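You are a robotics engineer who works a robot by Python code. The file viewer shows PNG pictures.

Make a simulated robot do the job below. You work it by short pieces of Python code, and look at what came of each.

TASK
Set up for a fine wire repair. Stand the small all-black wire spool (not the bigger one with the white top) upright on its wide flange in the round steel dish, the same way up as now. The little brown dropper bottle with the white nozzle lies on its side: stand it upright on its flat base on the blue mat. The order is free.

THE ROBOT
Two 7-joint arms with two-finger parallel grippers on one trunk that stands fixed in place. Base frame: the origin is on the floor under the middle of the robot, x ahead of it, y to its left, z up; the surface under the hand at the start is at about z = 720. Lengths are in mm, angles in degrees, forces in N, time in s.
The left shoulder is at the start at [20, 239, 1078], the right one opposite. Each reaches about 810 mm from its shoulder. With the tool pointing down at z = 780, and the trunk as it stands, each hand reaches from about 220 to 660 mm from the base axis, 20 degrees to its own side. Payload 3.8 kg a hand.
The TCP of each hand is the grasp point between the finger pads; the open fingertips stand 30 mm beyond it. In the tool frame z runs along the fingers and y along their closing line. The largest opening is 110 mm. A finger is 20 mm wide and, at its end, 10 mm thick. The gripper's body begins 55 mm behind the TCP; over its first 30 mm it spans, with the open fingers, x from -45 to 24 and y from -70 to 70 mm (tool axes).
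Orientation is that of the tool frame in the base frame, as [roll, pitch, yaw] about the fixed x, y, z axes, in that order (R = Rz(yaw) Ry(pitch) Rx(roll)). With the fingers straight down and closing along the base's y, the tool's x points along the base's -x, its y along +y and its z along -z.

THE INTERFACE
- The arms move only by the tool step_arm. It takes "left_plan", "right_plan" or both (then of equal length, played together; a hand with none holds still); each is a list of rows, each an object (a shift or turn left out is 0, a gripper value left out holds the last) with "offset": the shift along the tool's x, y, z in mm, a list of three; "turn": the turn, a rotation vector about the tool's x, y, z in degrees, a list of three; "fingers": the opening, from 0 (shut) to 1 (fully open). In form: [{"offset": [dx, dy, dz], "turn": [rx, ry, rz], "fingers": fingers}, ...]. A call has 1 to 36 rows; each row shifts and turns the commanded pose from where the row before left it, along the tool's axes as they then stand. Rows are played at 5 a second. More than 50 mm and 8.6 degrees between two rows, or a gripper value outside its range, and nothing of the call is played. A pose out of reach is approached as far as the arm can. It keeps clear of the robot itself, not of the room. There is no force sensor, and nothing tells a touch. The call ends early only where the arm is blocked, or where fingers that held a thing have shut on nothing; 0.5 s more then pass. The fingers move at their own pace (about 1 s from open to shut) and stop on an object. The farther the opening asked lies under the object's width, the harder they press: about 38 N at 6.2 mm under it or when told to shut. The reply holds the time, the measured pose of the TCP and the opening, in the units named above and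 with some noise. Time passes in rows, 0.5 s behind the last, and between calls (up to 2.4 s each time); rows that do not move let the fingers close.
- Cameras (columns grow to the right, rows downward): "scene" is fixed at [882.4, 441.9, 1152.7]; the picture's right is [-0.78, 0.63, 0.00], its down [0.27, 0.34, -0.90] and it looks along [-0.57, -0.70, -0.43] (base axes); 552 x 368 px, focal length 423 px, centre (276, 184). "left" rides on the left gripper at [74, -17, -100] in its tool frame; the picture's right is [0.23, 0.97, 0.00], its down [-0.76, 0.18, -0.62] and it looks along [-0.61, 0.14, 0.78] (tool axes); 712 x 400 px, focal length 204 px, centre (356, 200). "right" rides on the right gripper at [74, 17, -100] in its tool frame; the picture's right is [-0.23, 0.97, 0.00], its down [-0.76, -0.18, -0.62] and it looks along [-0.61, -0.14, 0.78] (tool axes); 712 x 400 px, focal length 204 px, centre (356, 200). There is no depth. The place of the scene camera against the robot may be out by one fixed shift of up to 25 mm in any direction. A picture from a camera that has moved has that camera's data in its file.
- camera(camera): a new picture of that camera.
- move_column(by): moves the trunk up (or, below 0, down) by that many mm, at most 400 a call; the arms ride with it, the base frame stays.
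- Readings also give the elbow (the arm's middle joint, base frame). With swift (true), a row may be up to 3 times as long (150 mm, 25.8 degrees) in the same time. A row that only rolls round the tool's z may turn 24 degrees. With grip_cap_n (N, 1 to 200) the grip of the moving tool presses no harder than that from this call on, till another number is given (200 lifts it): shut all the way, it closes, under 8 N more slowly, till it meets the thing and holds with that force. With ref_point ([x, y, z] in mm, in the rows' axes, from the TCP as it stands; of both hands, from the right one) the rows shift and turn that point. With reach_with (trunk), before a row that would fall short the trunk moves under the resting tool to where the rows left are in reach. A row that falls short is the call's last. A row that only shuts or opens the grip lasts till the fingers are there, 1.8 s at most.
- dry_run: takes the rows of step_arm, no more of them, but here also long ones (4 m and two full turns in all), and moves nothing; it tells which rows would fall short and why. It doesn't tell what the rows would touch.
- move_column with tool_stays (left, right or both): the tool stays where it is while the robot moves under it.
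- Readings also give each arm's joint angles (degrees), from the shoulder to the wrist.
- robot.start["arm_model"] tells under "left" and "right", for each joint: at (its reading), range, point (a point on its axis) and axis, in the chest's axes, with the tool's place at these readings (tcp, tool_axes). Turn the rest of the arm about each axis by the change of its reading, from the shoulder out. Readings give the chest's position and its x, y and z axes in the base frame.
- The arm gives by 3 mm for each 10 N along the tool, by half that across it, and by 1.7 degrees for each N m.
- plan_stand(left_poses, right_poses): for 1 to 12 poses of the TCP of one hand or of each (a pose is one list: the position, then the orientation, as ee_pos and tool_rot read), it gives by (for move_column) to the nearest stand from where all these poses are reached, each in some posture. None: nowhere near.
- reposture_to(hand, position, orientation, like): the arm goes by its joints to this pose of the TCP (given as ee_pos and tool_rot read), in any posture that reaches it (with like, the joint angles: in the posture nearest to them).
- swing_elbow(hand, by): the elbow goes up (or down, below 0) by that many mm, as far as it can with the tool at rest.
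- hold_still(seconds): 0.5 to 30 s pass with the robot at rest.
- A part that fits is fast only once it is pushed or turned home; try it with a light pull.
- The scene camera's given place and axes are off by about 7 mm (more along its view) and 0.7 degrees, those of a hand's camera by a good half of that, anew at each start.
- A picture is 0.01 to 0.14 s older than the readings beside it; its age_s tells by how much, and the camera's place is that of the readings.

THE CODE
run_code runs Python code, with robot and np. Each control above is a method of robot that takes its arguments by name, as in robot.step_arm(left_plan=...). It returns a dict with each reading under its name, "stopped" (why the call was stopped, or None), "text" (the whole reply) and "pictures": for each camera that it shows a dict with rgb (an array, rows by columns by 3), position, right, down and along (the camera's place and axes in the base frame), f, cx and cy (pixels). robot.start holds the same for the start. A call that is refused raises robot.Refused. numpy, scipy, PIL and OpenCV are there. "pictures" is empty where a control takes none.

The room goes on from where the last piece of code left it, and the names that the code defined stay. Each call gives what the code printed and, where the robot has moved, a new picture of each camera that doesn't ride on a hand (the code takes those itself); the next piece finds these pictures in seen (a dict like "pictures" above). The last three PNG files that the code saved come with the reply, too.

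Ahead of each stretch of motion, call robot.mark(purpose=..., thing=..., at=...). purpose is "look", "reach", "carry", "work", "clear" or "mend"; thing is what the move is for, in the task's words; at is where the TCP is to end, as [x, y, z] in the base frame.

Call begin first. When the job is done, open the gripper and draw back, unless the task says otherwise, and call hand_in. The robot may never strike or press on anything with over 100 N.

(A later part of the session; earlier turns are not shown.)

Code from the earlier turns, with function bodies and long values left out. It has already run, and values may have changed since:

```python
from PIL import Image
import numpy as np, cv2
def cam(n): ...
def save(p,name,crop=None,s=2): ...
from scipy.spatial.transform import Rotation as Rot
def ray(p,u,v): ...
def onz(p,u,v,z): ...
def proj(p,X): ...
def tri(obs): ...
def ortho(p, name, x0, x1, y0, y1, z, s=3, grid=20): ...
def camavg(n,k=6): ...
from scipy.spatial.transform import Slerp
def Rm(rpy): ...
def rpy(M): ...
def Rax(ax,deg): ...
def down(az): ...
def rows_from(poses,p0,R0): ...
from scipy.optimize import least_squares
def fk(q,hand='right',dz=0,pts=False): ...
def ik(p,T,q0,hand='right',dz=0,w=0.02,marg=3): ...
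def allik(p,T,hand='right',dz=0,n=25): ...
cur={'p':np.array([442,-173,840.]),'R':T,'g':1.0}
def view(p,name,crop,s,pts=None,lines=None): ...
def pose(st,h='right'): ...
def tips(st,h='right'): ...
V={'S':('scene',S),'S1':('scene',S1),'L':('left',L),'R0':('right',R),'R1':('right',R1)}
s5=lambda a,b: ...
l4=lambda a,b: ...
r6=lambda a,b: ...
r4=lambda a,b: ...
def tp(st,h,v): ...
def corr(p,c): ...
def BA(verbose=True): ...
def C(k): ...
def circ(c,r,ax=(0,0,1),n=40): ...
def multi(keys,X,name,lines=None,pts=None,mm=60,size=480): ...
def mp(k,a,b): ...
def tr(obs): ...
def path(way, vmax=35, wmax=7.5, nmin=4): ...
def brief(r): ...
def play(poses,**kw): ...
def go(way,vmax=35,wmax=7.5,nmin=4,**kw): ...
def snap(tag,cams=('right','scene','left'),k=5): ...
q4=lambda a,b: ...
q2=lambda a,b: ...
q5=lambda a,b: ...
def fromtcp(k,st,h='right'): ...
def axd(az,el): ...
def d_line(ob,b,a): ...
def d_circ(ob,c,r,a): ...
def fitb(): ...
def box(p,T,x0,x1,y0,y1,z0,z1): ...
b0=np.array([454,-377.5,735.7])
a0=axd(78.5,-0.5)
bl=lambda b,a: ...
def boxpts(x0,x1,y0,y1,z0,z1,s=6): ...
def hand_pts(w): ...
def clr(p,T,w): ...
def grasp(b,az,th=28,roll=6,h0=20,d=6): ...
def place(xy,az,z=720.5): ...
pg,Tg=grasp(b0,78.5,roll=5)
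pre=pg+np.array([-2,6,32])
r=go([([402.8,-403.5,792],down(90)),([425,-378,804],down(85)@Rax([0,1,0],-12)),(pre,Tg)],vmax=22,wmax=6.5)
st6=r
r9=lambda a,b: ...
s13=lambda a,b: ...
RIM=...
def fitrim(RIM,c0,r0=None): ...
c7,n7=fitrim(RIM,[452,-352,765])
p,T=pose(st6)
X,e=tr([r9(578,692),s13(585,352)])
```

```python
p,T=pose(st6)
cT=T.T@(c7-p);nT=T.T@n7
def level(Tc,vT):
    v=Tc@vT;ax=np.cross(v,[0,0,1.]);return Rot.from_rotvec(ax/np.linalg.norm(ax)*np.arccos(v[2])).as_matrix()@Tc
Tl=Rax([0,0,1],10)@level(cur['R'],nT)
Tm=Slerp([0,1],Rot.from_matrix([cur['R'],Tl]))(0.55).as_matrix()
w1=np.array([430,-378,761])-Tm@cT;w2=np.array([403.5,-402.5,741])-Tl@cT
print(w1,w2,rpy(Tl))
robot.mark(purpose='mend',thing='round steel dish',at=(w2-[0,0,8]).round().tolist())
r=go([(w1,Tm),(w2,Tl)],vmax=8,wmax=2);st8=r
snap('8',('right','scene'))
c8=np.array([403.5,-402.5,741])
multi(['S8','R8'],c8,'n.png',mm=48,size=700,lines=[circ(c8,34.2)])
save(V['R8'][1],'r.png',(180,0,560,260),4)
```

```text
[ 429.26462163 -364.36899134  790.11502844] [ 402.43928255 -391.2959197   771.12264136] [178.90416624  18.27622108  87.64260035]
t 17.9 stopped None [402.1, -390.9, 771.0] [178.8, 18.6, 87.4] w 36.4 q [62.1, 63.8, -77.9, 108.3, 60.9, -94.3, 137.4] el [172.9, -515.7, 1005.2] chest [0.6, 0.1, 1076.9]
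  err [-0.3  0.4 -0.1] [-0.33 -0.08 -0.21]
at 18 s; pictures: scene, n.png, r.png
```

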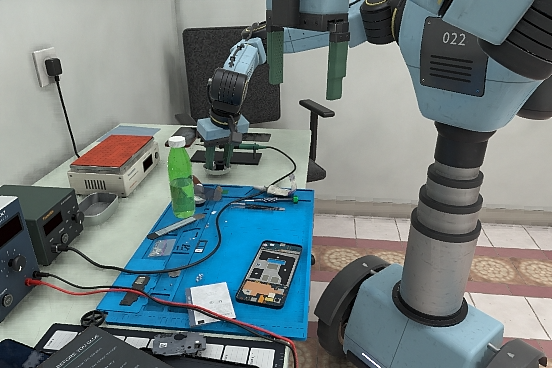

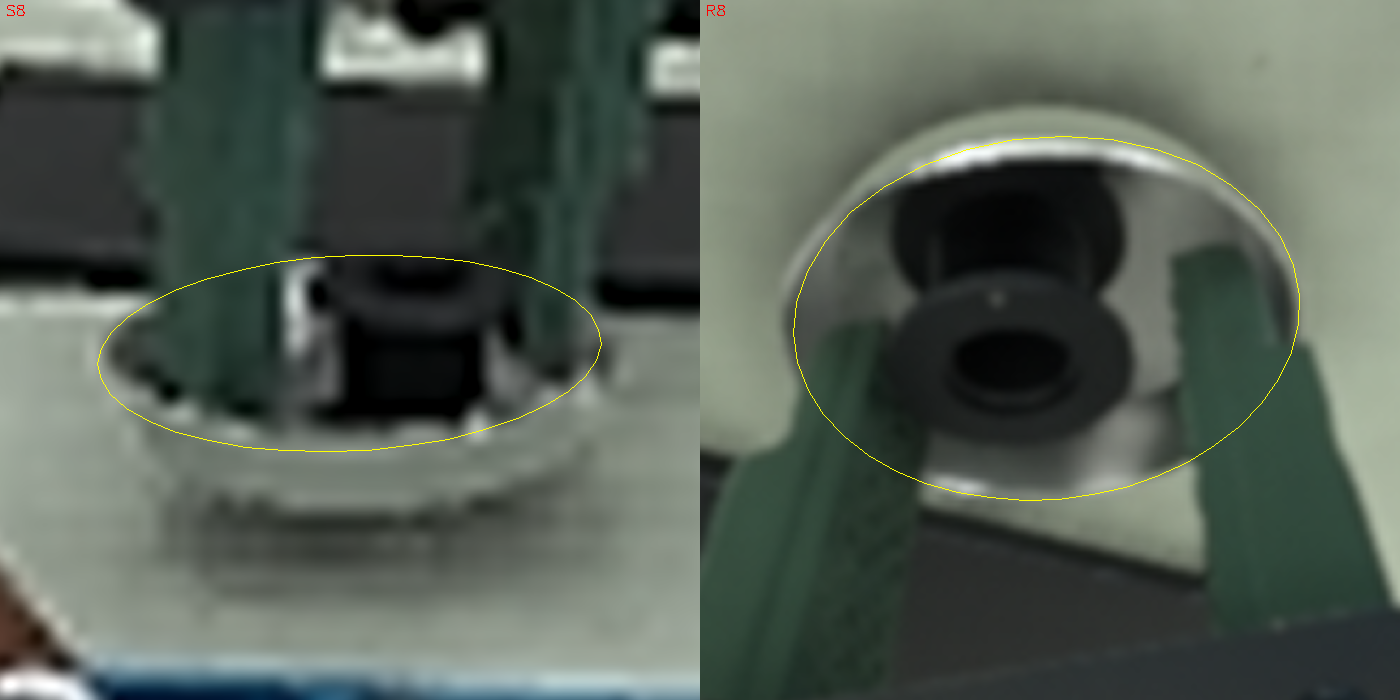

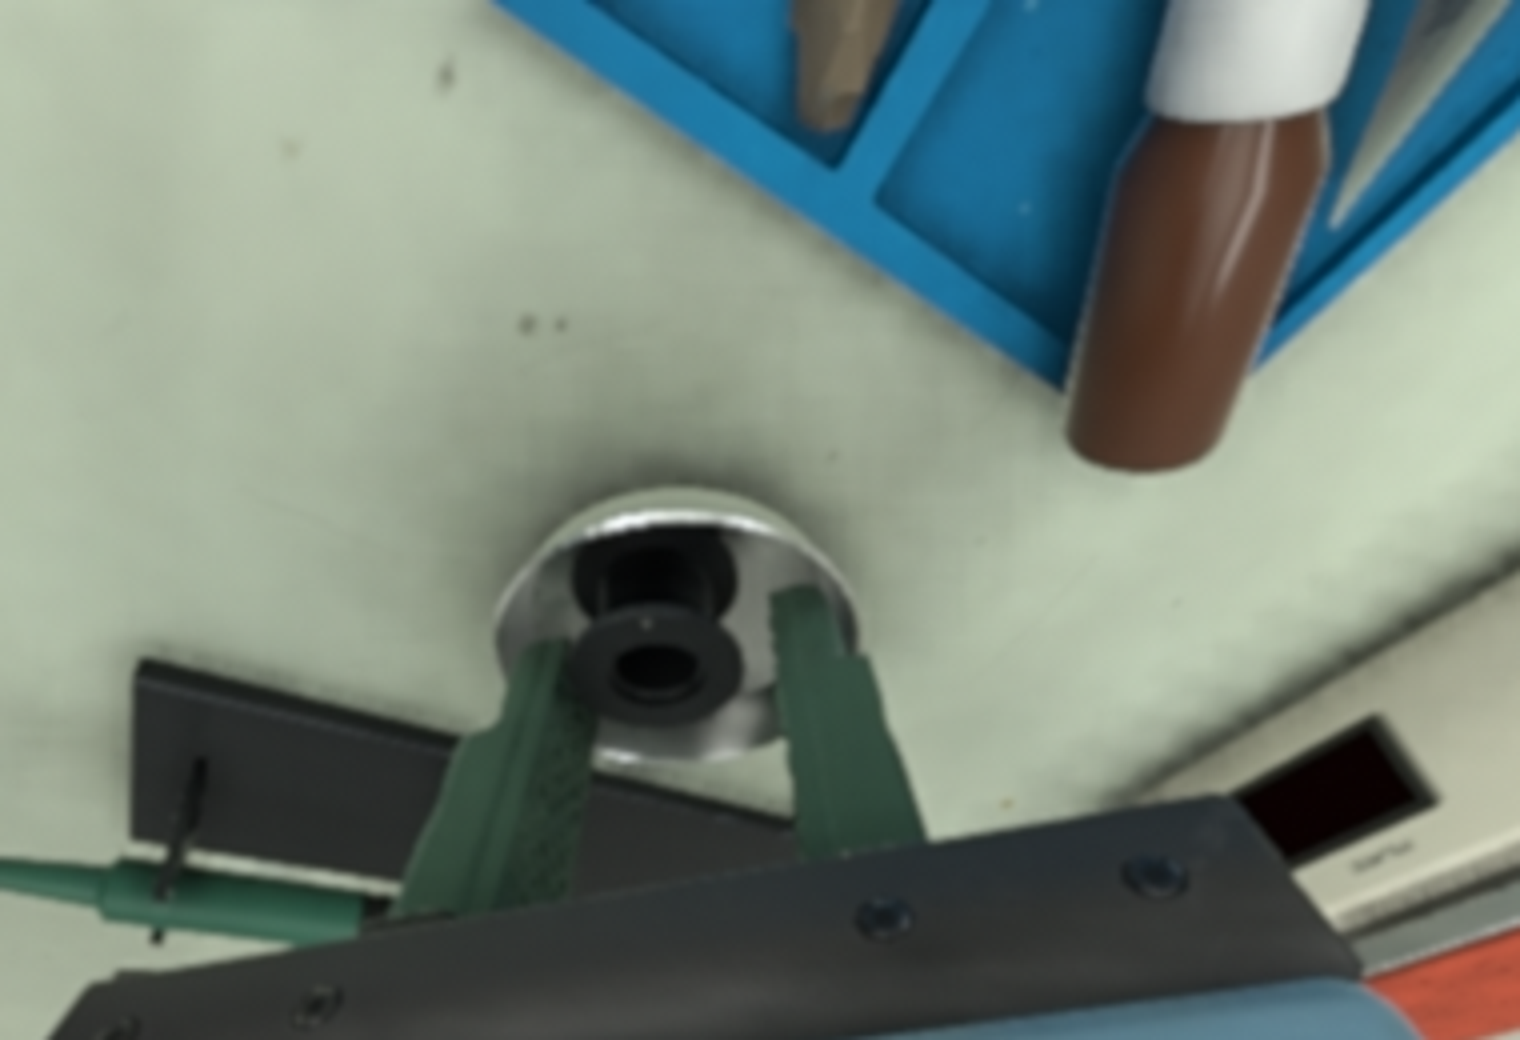

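```python
r=go([(cur['p']-[0,0,8.5],cur['R'])],vmax=4);st9=r
snap('9',('right','scene'))
c8=np.array([403.5,-402.5,733])
multi(['S','S9','R9'],c8,'n.png',mm=48,size=520,lines=[circ(c8,34.2)])
save(V['R9'][1],'r.png',(180,0,560,260),4)
```

```text
t 19.4 stopped None [403.5, -391.5, 762.6] [178.8, 18.6, 87.4] w 36.4 q [61.3, 63.4, -78.2, 107.4, 60.2, -93.3, 137.4] el [172.0, -511.9, 998.8] chest [0.5, 0.3, 1076.9]
  err [ 1.1 -0.2 -0. ] [-0.33 -0.08 -0.21]
at 19 s; pictures: scene, n.png, r.png
```

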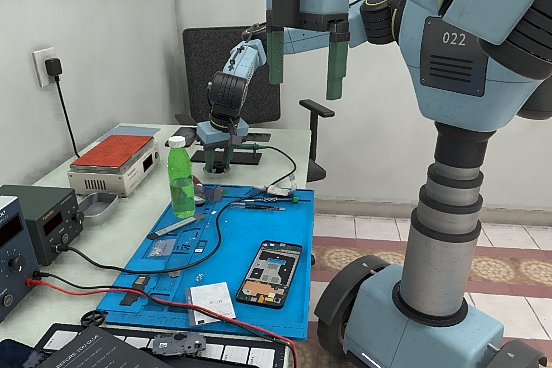

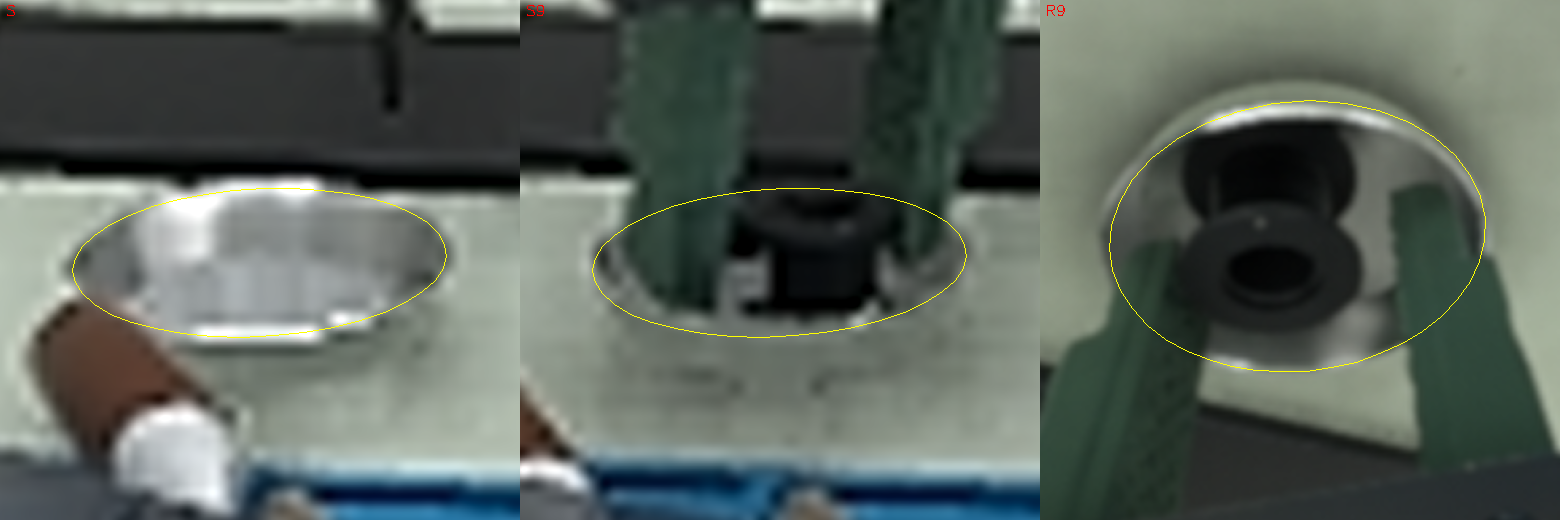

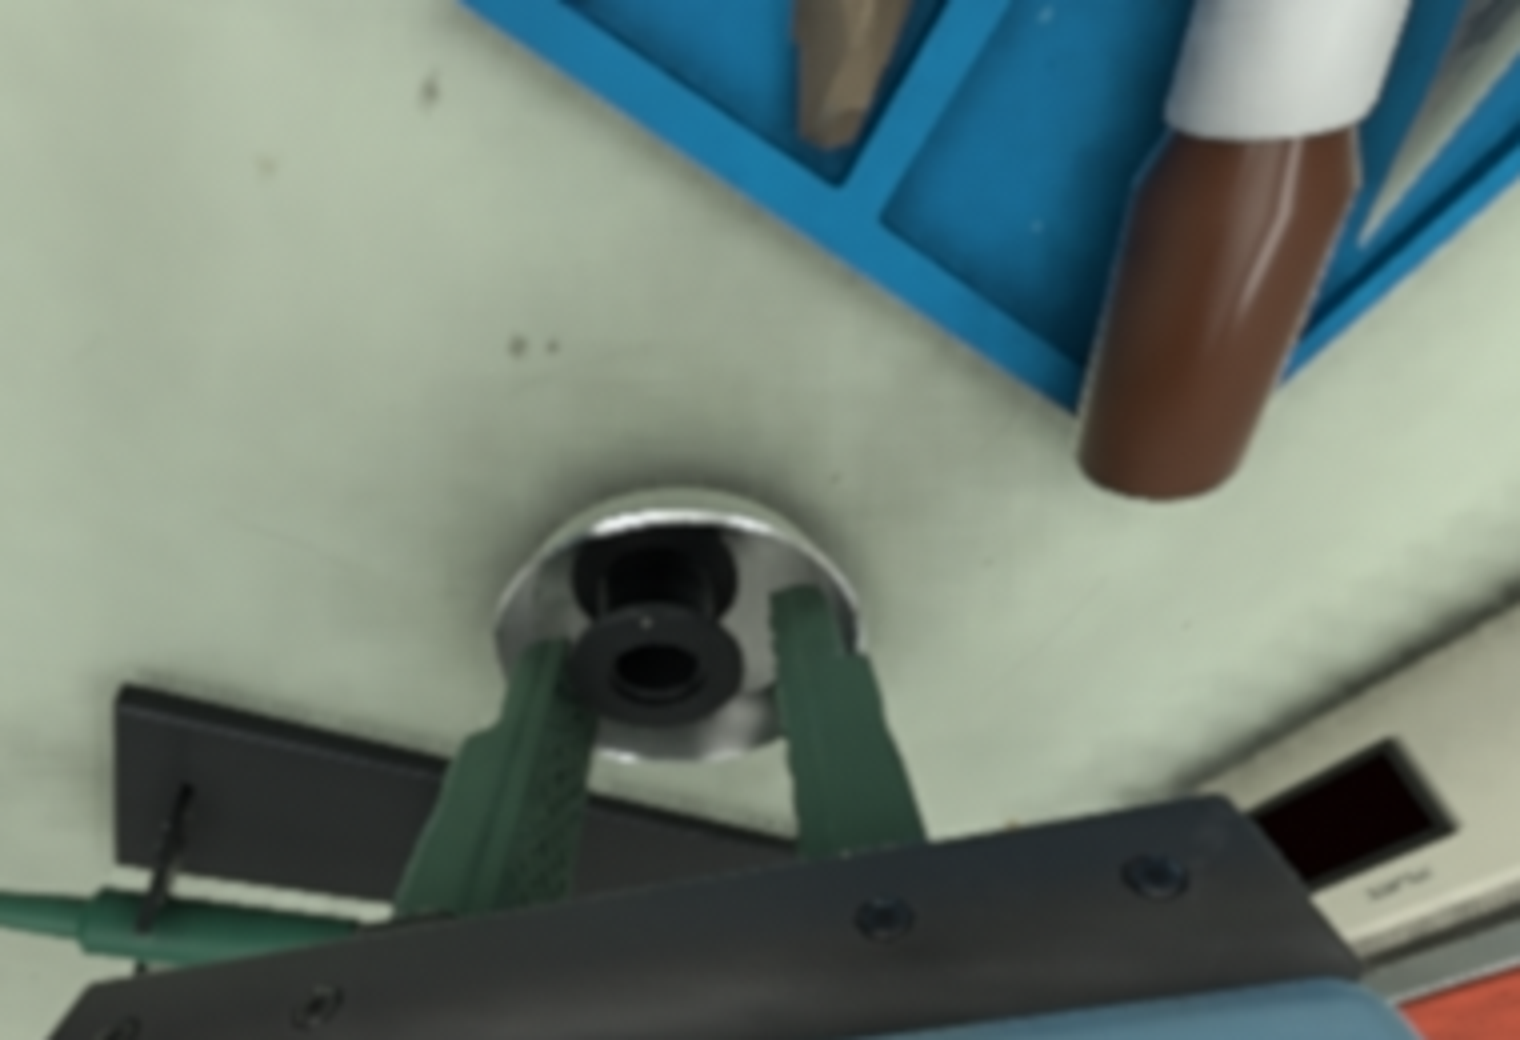

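```python
pn=cur['p']-[0,0,2.2]
r=play([(pn,cur['R']),(pn,cur['R']),(pn,cur['R'],0.0)],grip_cap_n=7);st10=r
snap('10',('right','scene'))
multi(['S','S10','R10'],c8,'n.png',mm=48,size=520,lines=[circ(c8,34.2)])
view(C('R10'),'r.png',(280,90,420,210),9)
```

```text
t 20.5 stopped None [403.3, -391.6, 760.5] [179.2, 18.3, 87.8] w 30.0 q [61.1, 63.2, -78.2, 106.9, 60.4, -93.0, 136.7] el [172.8, -511.0, 997.5] chest [0.6, 0.2, 1076.9]
  err [ 0.9 -0.3  0.1] [-0.01  0.28  0.06]
at 21 s; pictures: scene, n.png, r.png
```

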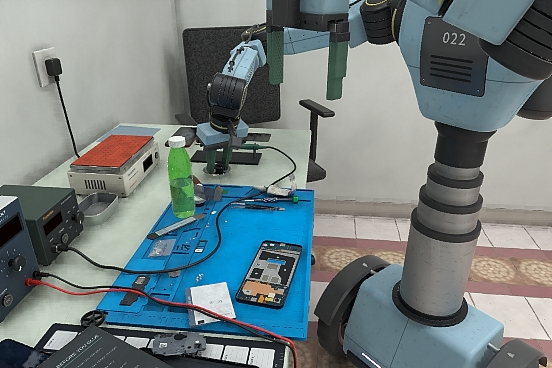

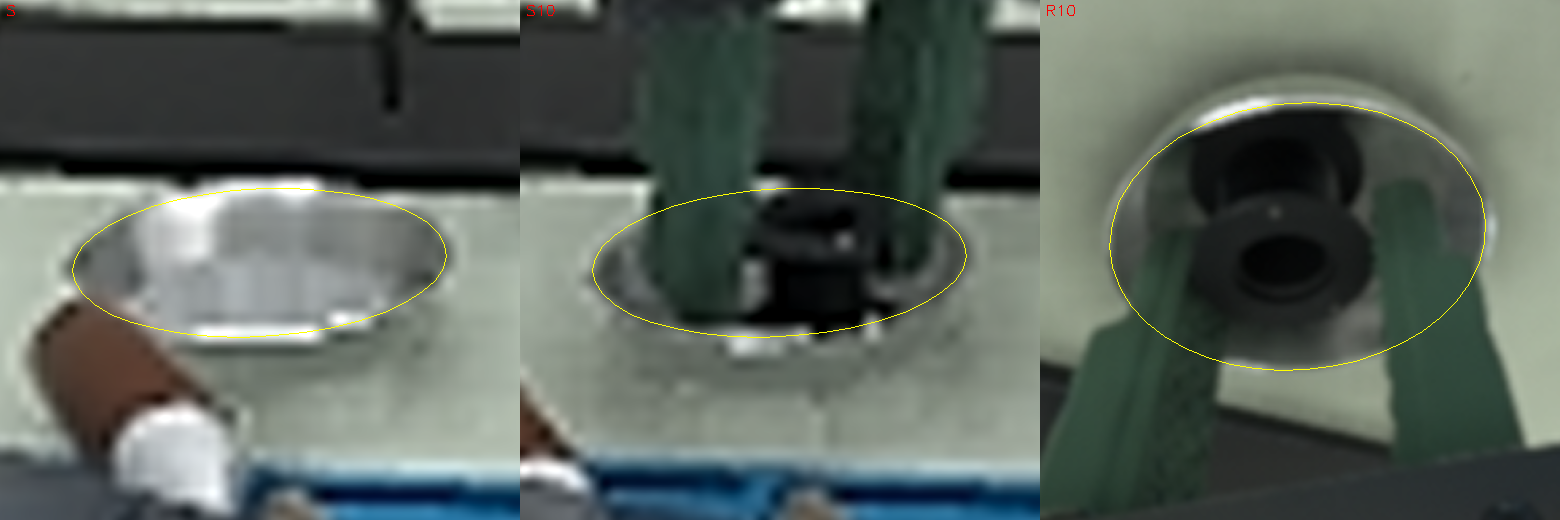

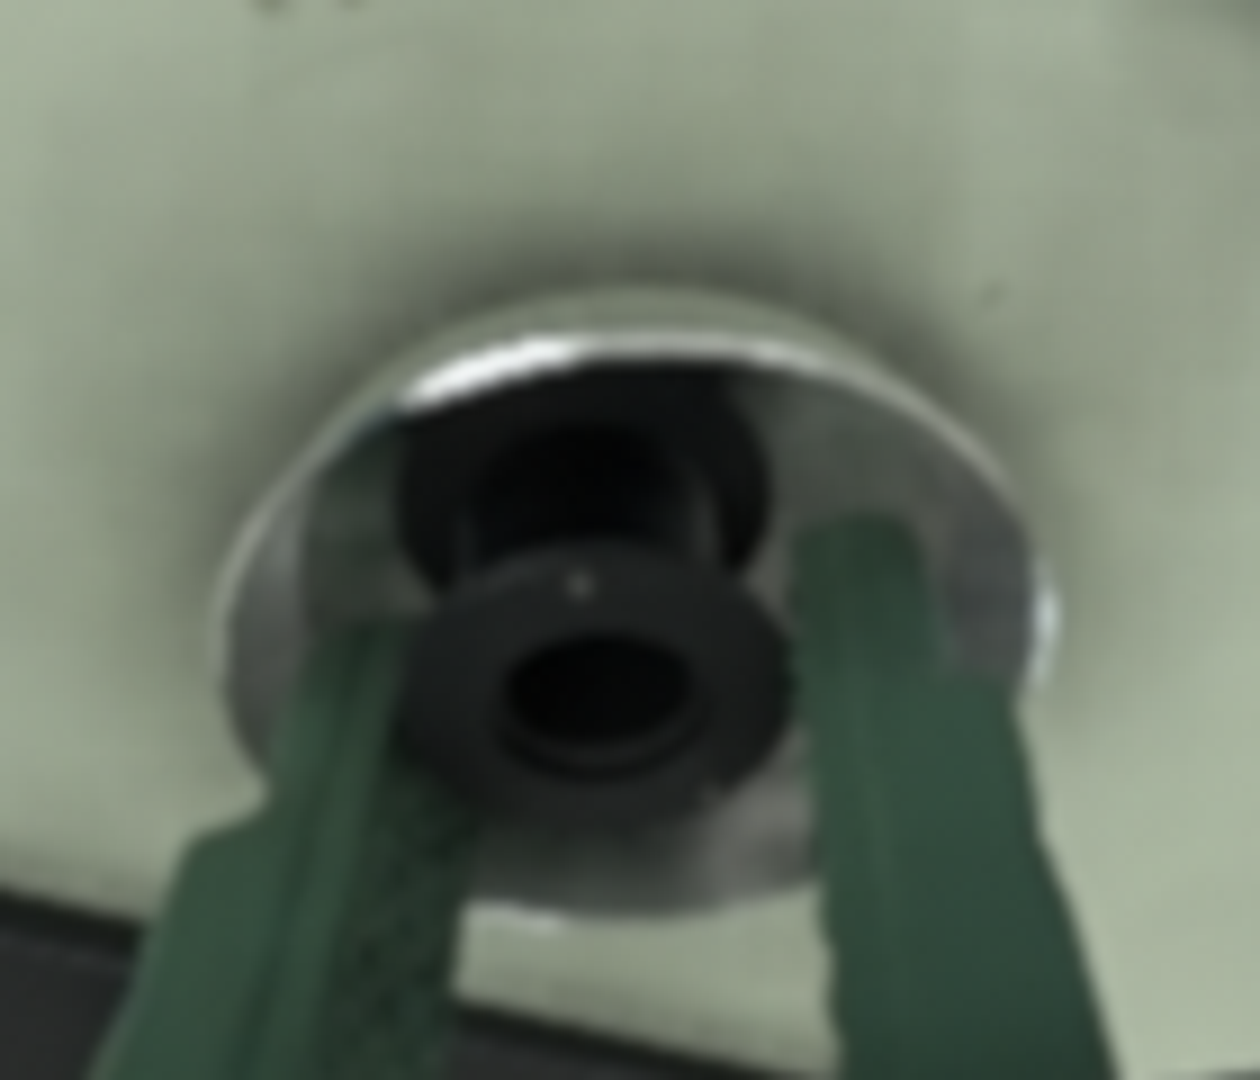

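```python
p0=cur['p'].copy();T=cur['R']
robot.mark(purpose='mend',thing='small all-black wire spool',at=(p0+[0,-8,0]).round().tolist())
r=play([(p0+[0,-1,1.5],T),(p0+[0.3,-4.5,2],T),(p0+[0.5,-8,1.2],T),(p0+[0.5,-8,-0.3],T)])
robot.mark(purpose='clear',thing='small all-black wire spool',at=(p0+[0,-8,28]).round().tolist())
p1=cur['p'].copy()
r=play([(p1,T,34/110),(p1+[0,0,3],T),(p1+[0,0,10],T),(p1+[0,0,20],T),(p1+[0,0,28],T)]);st11=r
snap('11')
multi(['S','S11','R11'],c8,'n.png',mm=48,size=520,lines=[circ(c8,34.2)])
view(C('R11'),'r.png',(240,0,600,230),4)
multi(['S11','L11','R7','R8','R10','R11'],[488,-350,735],'m.png',mm=55,size=500)
```

```text
t 21.5 stopped None [404.3, -400.4, 760.8] [179.3, 18.2, 87.7] w 30.0 q [60.9, 64.1, -78.0, 106.5, 60.4, -92.4, 135.6] el [169.2, -517.1, 1000.5] chest [0.6, 0.2, 1076.9]
  err [ 1.4 -1.1  0.7] [ 0.09  0.37 -0.07]
t 23.2 stopped None [403.2, -399.9, 786.8] [178.9, 17.9, 87.6] w 33.8 q [62.8, 65.3, -76.1, 108.6, 62.6, -95.2, 135.2] el [166.9, -521.5, 1008.8] chest [0.6, 0.2, 1076.9]
  err [ 0.3 -0.6 -1.3] [ 0.38 -0.02 -0.04]
at 23 s; pictures: scene, n.png, r.png, m.png
```

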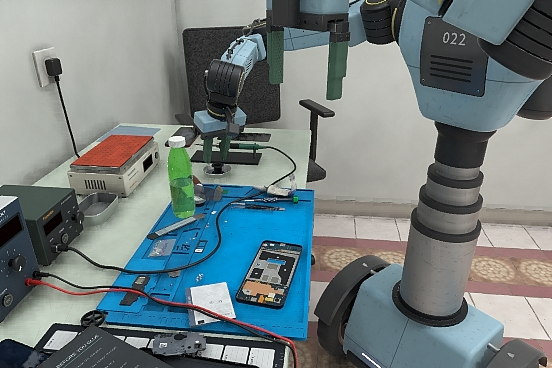

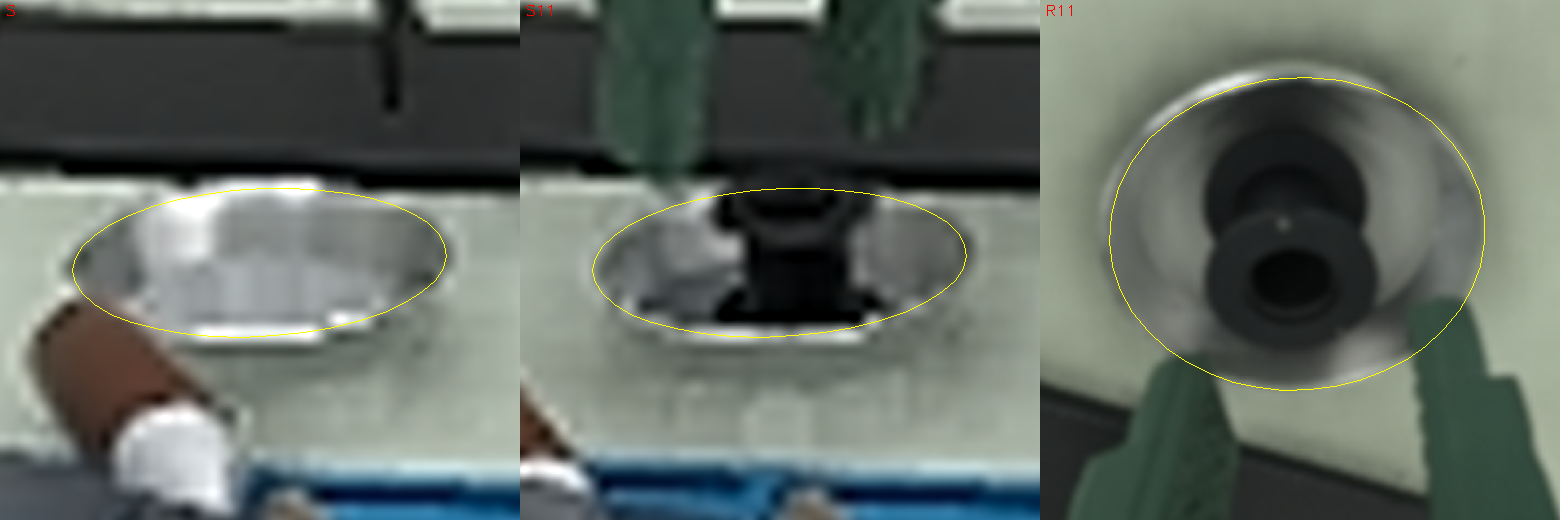

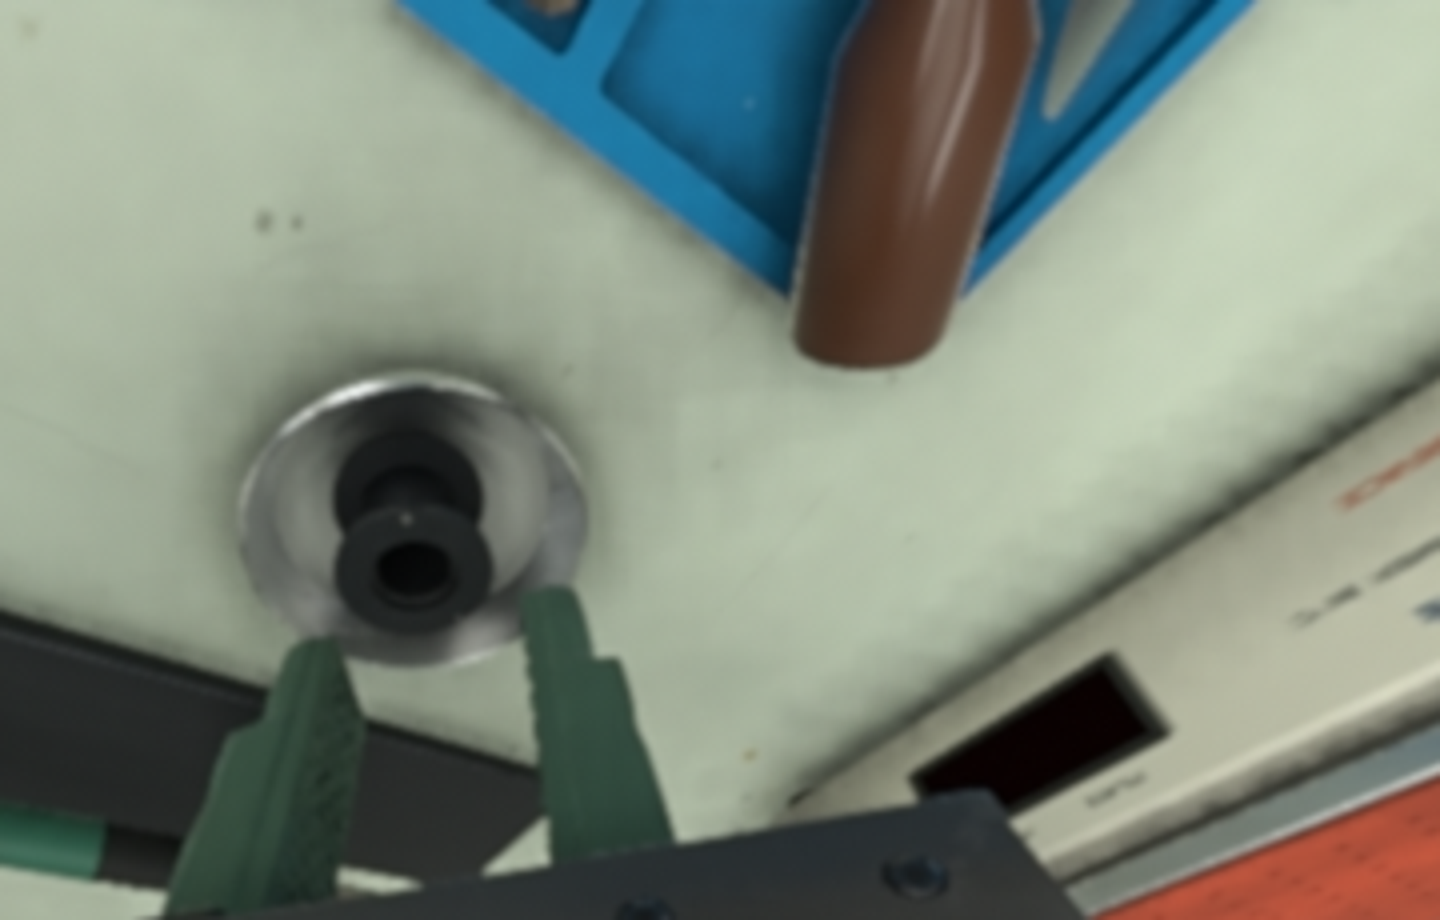

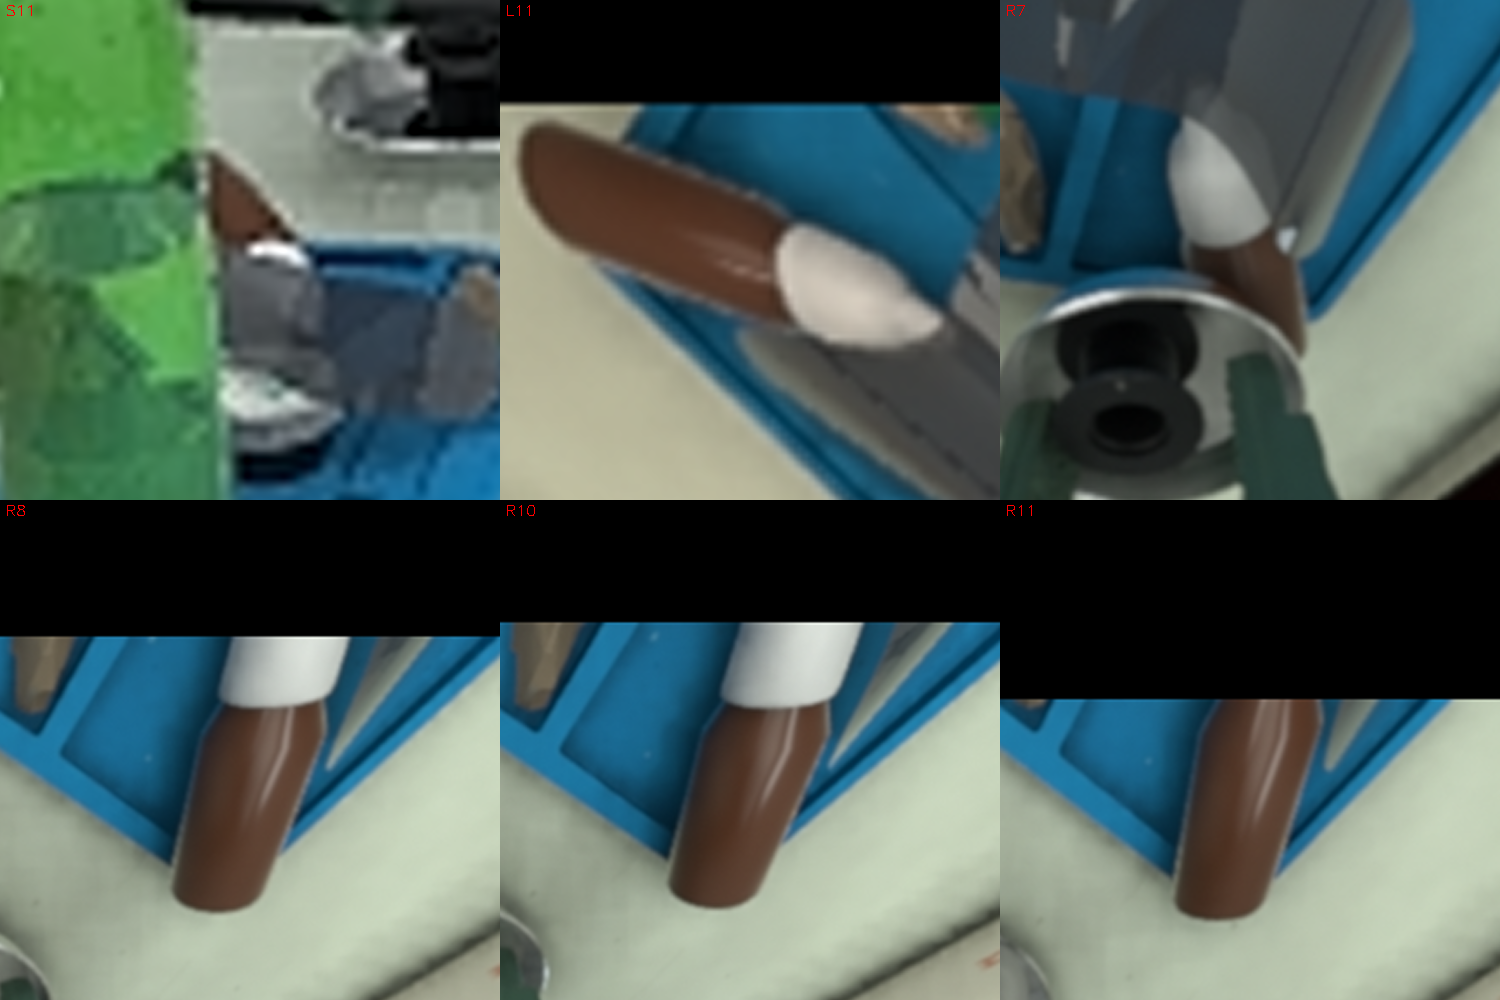

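```python
BS=[mp('R8',175,875),mp('R8',190,810),mp('R8',203,745),mp('R8',268,885),mp('R8',297,810),mp('R8',325,735),
mp('R10',670,872),mp('R10',686,810),mp('R10',703,740),mp('R10',765,882),mp('R10',797,810),mp('R10',829,735),
mp('R11',1175,892),mp('R11',1186,820),mp('R11',1199,740),mp('R11',1269,892),mp('R11',1292,820),mp('R11',1322,728),
mp('L11',600,138),mp('L11',740,192),mp('L11',600,260),mp('L11',740,317),mp('S11',240,180),mp('S11',280,224),mp('R7',1306,335),mp('R7',1300,275),mp('R7',1182,250)]
BB=[mp('R8',217,911),mp('R10',715,908),mp('R11',1220,919),mp('L11',519,165)]
BCs=[mp('R8',221,685),mp('R8',232,645),mp('R8',337,680),mp('R8',348,645),mp('R10',723,682),mp('R10',738,632),mp('R10',847,675),mp('R10',861,632),mp('L11',850,240),mp('R7',1170,180)]
BCe=[mp('R8',275,707),mp('R10',778,708),mp('L11',776,265),mp('R7',1222,247),mp('S11',265,241)]
BT=[mp('L11',943,322)]
x2=fitb()
print('film tip',tr([mp('R8',328,771),mp('R10',831,766),mp('R11',1327,772),mp('L11',738,330),mp('R7',1300,256)]))
b1=x2[:3];a1=axd(x2[3],x2[4])
multi(['S11','L11','R7','R8','R10','R11'],[488,-350,735],'m.png',mm=55,size=500,lines=bl(b1,a1))
multi(['S','L','R1','S11','L11','R7'],[488,-320,735],'n.png',mm=65,size=500)
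ortho(C('R10'),'a.png',430,550,-420,-300,724,7,10)
```

```text
[ 485.4 -381.7  737.5   84.1   -2.6   11.2   10.    43.6   68.6] rms 1.18
[-0.2 -0.5 -0.4  0.7  0.8  0.7 -0.  -0.2 -0.2  0.9  1.   0.9  0.7  0.8  0.7 -0.1  0.1  0.4 -0.1 -0.3  0.3  1.5 -2.  -2.7 -3.8 -2.5  3.2 -0.2 -0.6  0.5  0.2
 -0.1 -0.5  0.9  0.2 -0.2  1.9  0.2  0.5  0.5  0.2  1.   0.8  0.5  0.2  2.7  0.8 -0.1  0.2]
film tip (array([ 500.9, -353.7,  742.6]), [[-1.0, -3.0], [-2.2, -0.3], [-0.9, -4.2], [-1.8, -1.8], [5.7, 1.3]])
at 23 s; pictures: m.png, n.png, a.png
```

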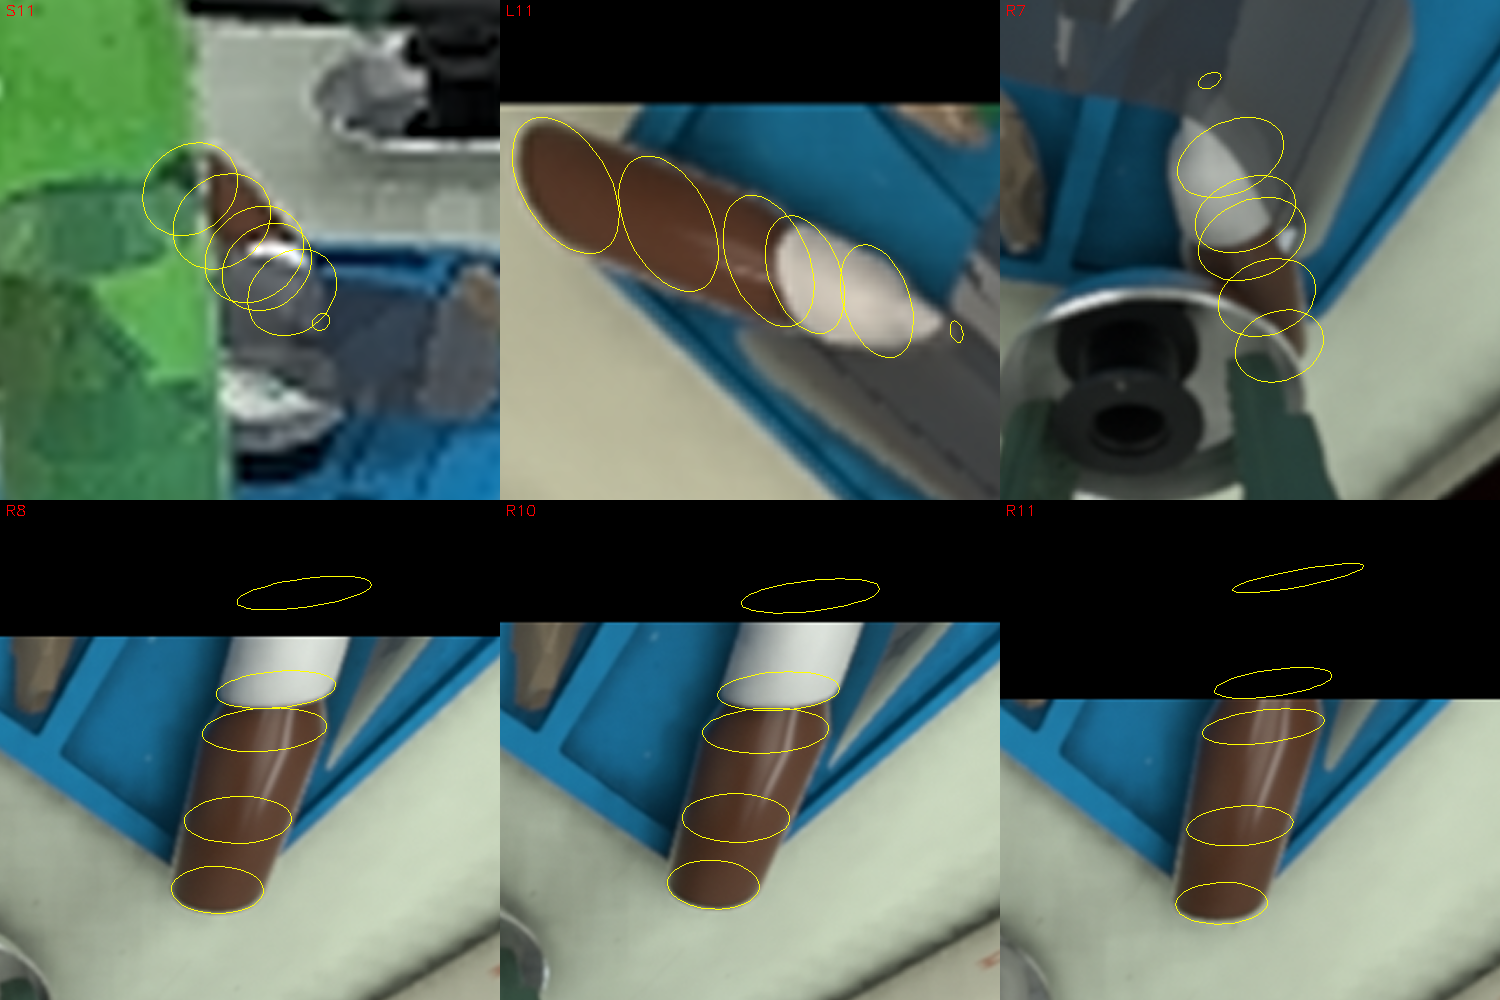

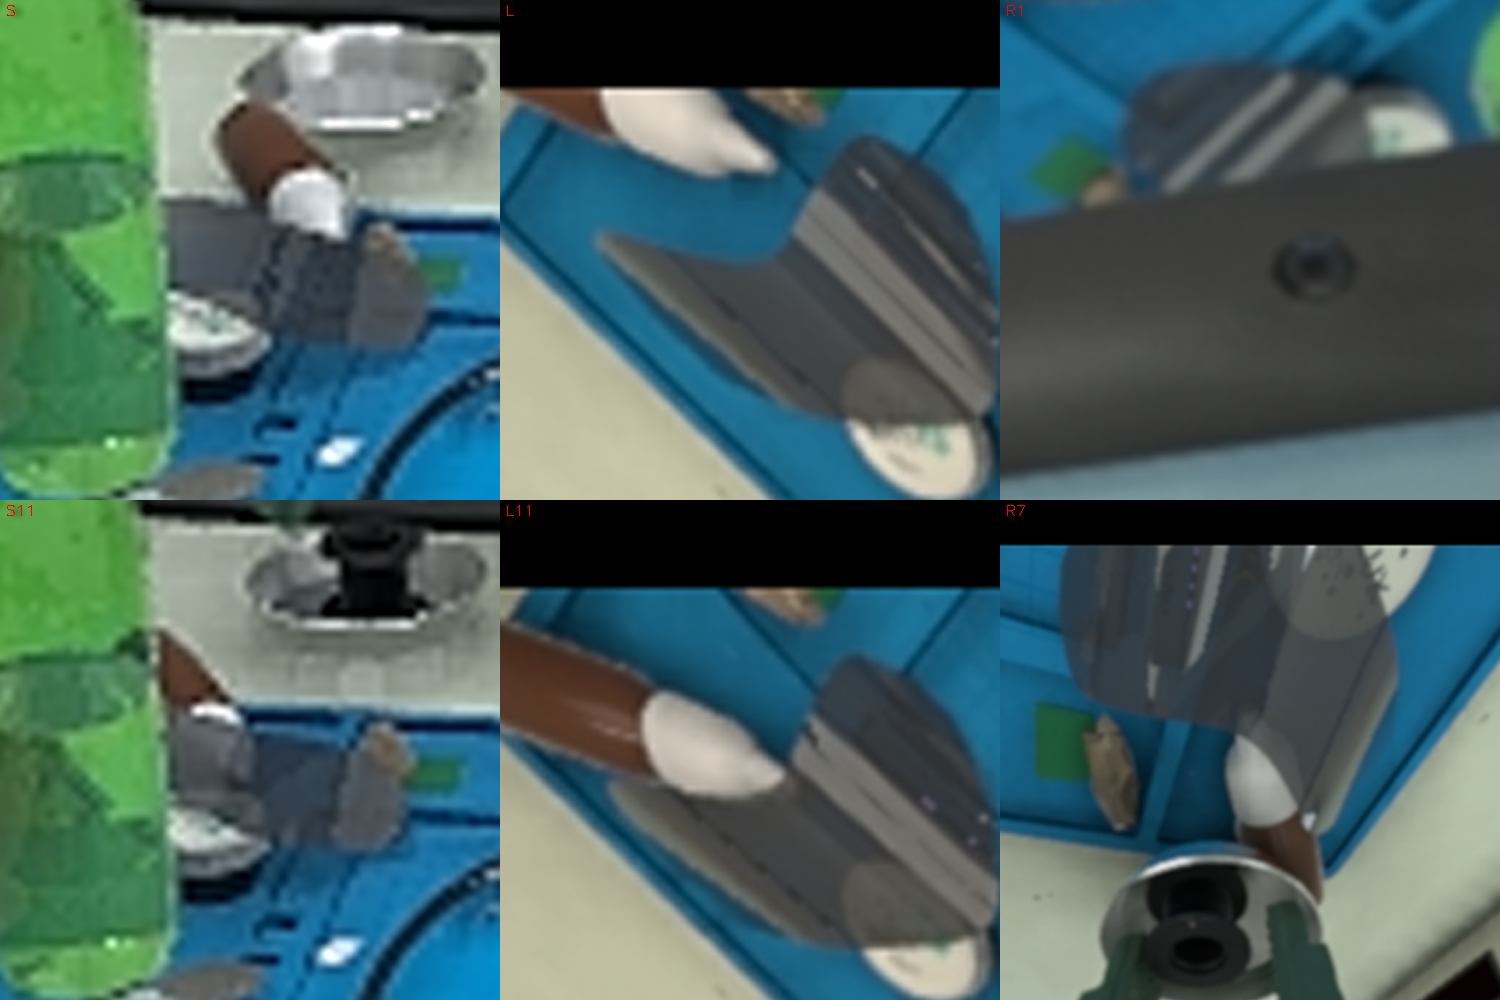

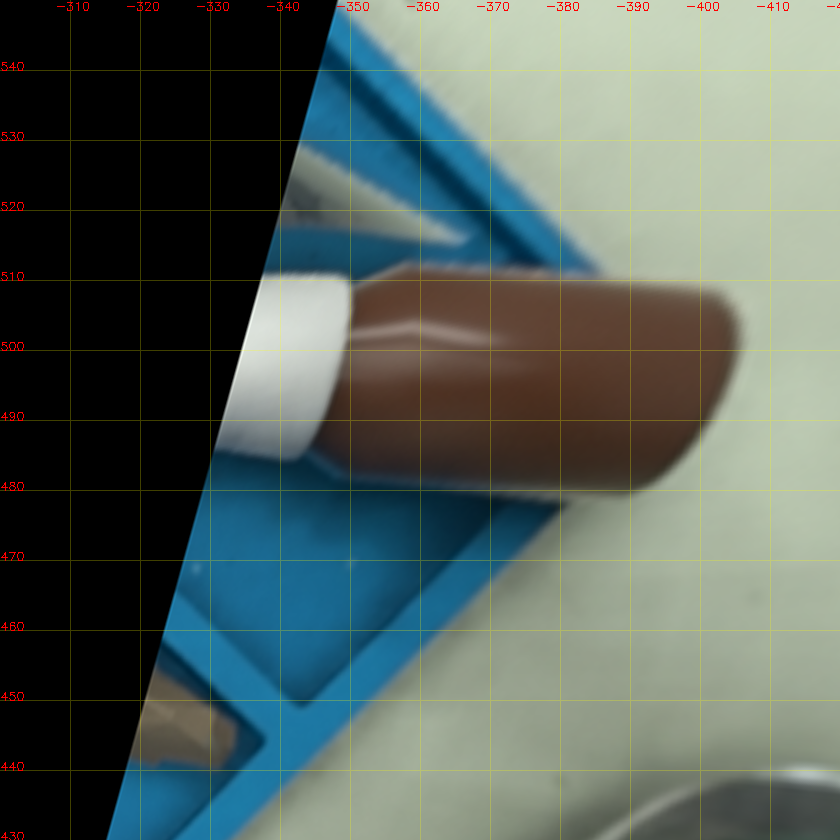

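```python
BS=[o for o in BS if o[0]!='R7'];BCs=[o for o in BCs if o[0]!='R7'];BCe=[o for o in BCe if o[0]!='R7']
def fitb2(x0):
    rb,rc,hc,ht=11.6,10.5,42.6,71.3
    def f(x):
        b=x[:3];a=axd(x[3],x[4])
        res=[d_line(o,b,a)-rb for o in BS]+[d_line(o,b,a)-rc for o in BCs]+[d_circ(o,b,rb-1,a) for o in BB]+[d_circ(o,b+a*hc,rc,a) for o in BCe]
        for ob in BT:
            o,d=ray(C(ob[0]),ob[1],ob[2]);v=b+a*ht-o;res+=list(v-d*(v@d))
        return np.array(res)
    s=least_squares(f,x0);print(s.x.round(1),'rms',np.sqrt((s.fun**2).mean()).round(2));print(s.fun.round(1));return s.x
x2=fitb();x2=fitb2(x2[:5])
b1=x2[:3];a1=axd(x2[3],x2[4])
multi(['S11','L11','R9','R8','R10','R11'],[488,-350,735],'m.png',mm=55,size=500,lines=bl(b1,a1))
ft,e=tr([mp('R8',328,771),mp('R10',831,766),mp('R11',1327,772),mp('L11',738,330)]);print('film tip',ft,e)
lat=np.cross(a1,[0,0,1]);print('along',(ft-b1)@a1,'lat',(ft-b1)@lat)
q8=lambda a,b:('R8',180+a/4,b/4);q11=lambda a,b:('R11',240+a/4,b/4);q6=lambda a,b:('R6',180+a/4,b/4)
print('speck',tr([q8(527,324),q11(264,221),q6(391,579),q4(583,291)]))
print('pocket corner',tr([q8(875,201),q11(602,90),q6(590,487)]))
print('pocket corner2',tr([q8(838,168),q11(563,52),q6(556,481),q4(818,166)]))
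```

```text
[ 486.5 -383.1  735.8   83.6   -3.7   11.7   10.2   43.2   67.7] rms 0.59
[-0.3 -0.6 -0.5  0.1  0.3  0.3 -0.2 -0.4 -0.4  0.4  0.7  0.6  0.7  0.9  0.8 -0.9 -0.6 -0.2  0.3  0.3 -1.   0.2 -0.3 -0.6 -0.1 -0.5  0.4  0.1 -0.  -0.5  0.9
  0.3  0.6  0.2  0.6  0.7  0.1  0.5  0.3  0.2  1.3  1.8 -0.2  0.4]
[ 486.6 -383.1  735.6   83.8   -3.1] rms 0.78
[-0.2 -0.6 -0.4  0.3  0.4  0.4 -0.1 -0.3 -0.3  0.6  0.8  0.7  0.8  0.9  0.9 -0.7 -0.5 -0.1  0.4  0.3 -0.9  0.3 -0.1 -0.6 -0.3 -0.8  0.  -0.3 -0.3 -0.7  0.5
 -0.1  0.3  0.2  0.7  0.7  0.1  0.4  0.6  1.   2.1  2.4  2.1 -1.2]
film tip [ 504.2 -356.8  738.8] [[-0.2, -1.6], [-1.7, 0.9], [0.3, -1.6], [-0.9, 0.3]]
along 27.872837641520157 lat 14.661714502263637
speck (array([ 395.7, -345.5,  718.3]), [[-1.1, -1.3], [-0.4, 0.2], [-0.1, 0.4], [1.4, 0.7]])
pocket corner (array([ 448.9, -342.6,  724. ]), [[-0.5, -1.0], [0.2, 0.6], [0.3, 0.2]])
pocket corner2 (array([ 443.9, -336.3,  725.5]), [[-1.3, -1.9], [-0.2, -0.2], [-0.5, 0.7], [1.8, 1.1]])
at 23 s; pictures: m.png
```

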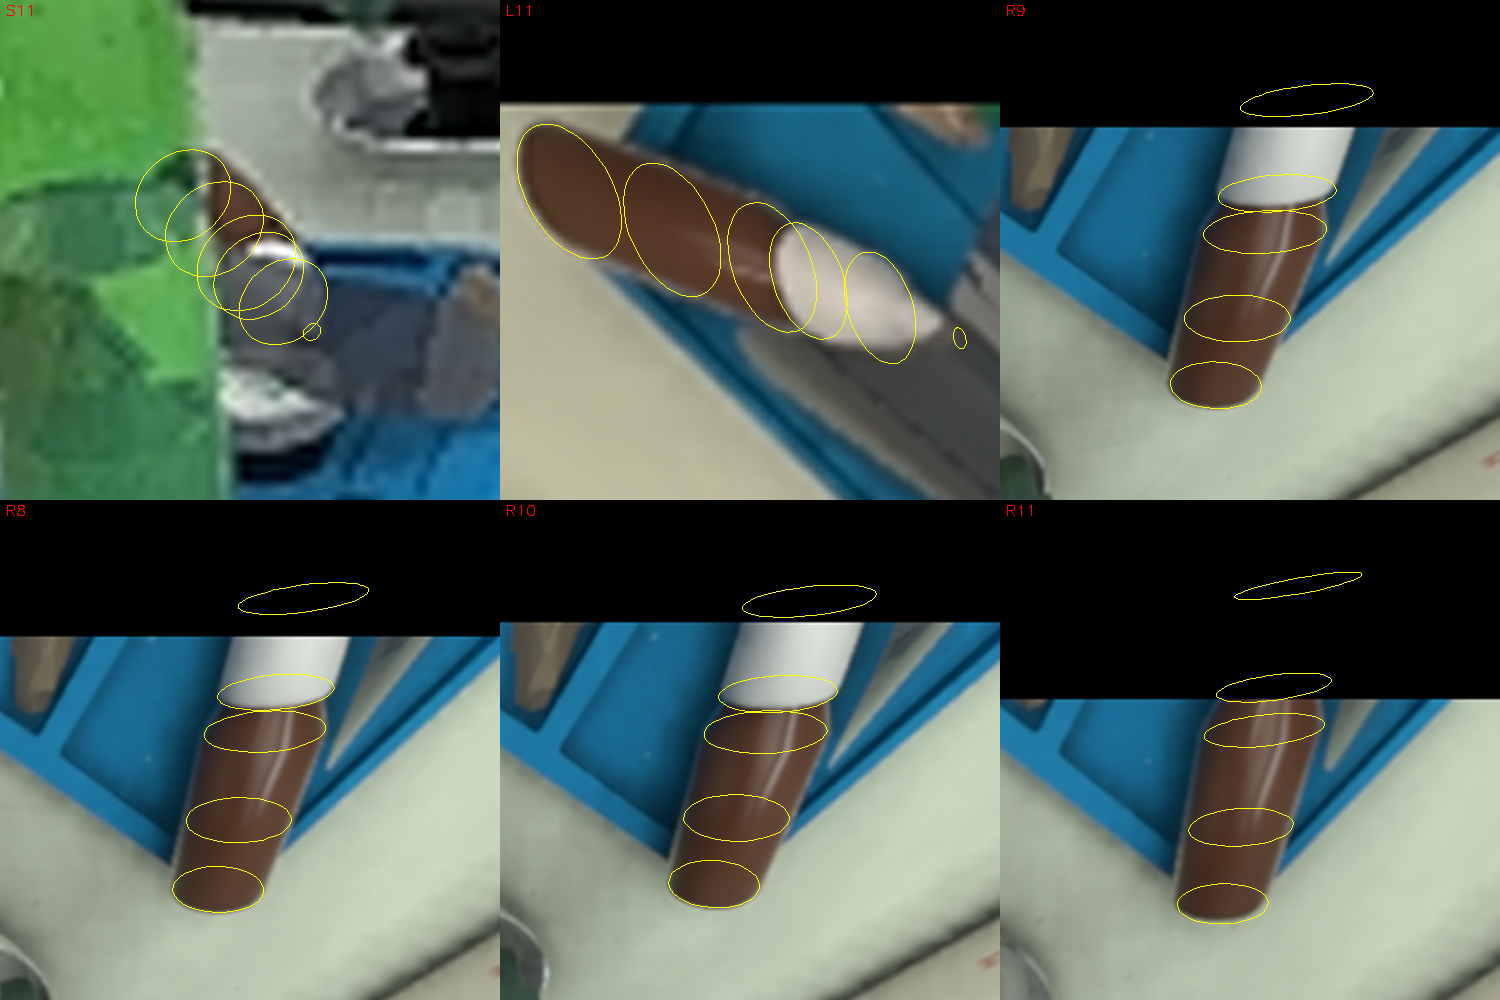

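```python
multi(['S11','L11','R7'],[490,-322,738],'n.png',mm=45,size=520)
multi(['S11','L11'],[490,-322,738],'m.png',mm=50,size=780)
im=np.array(Image.open('m.png')).astype(float);Image.fromarray((255*(im/255)**0.6).astype(np.uint8)).save('m.png')
```

```text
at 23 s; pictures: n.png, m.png
```

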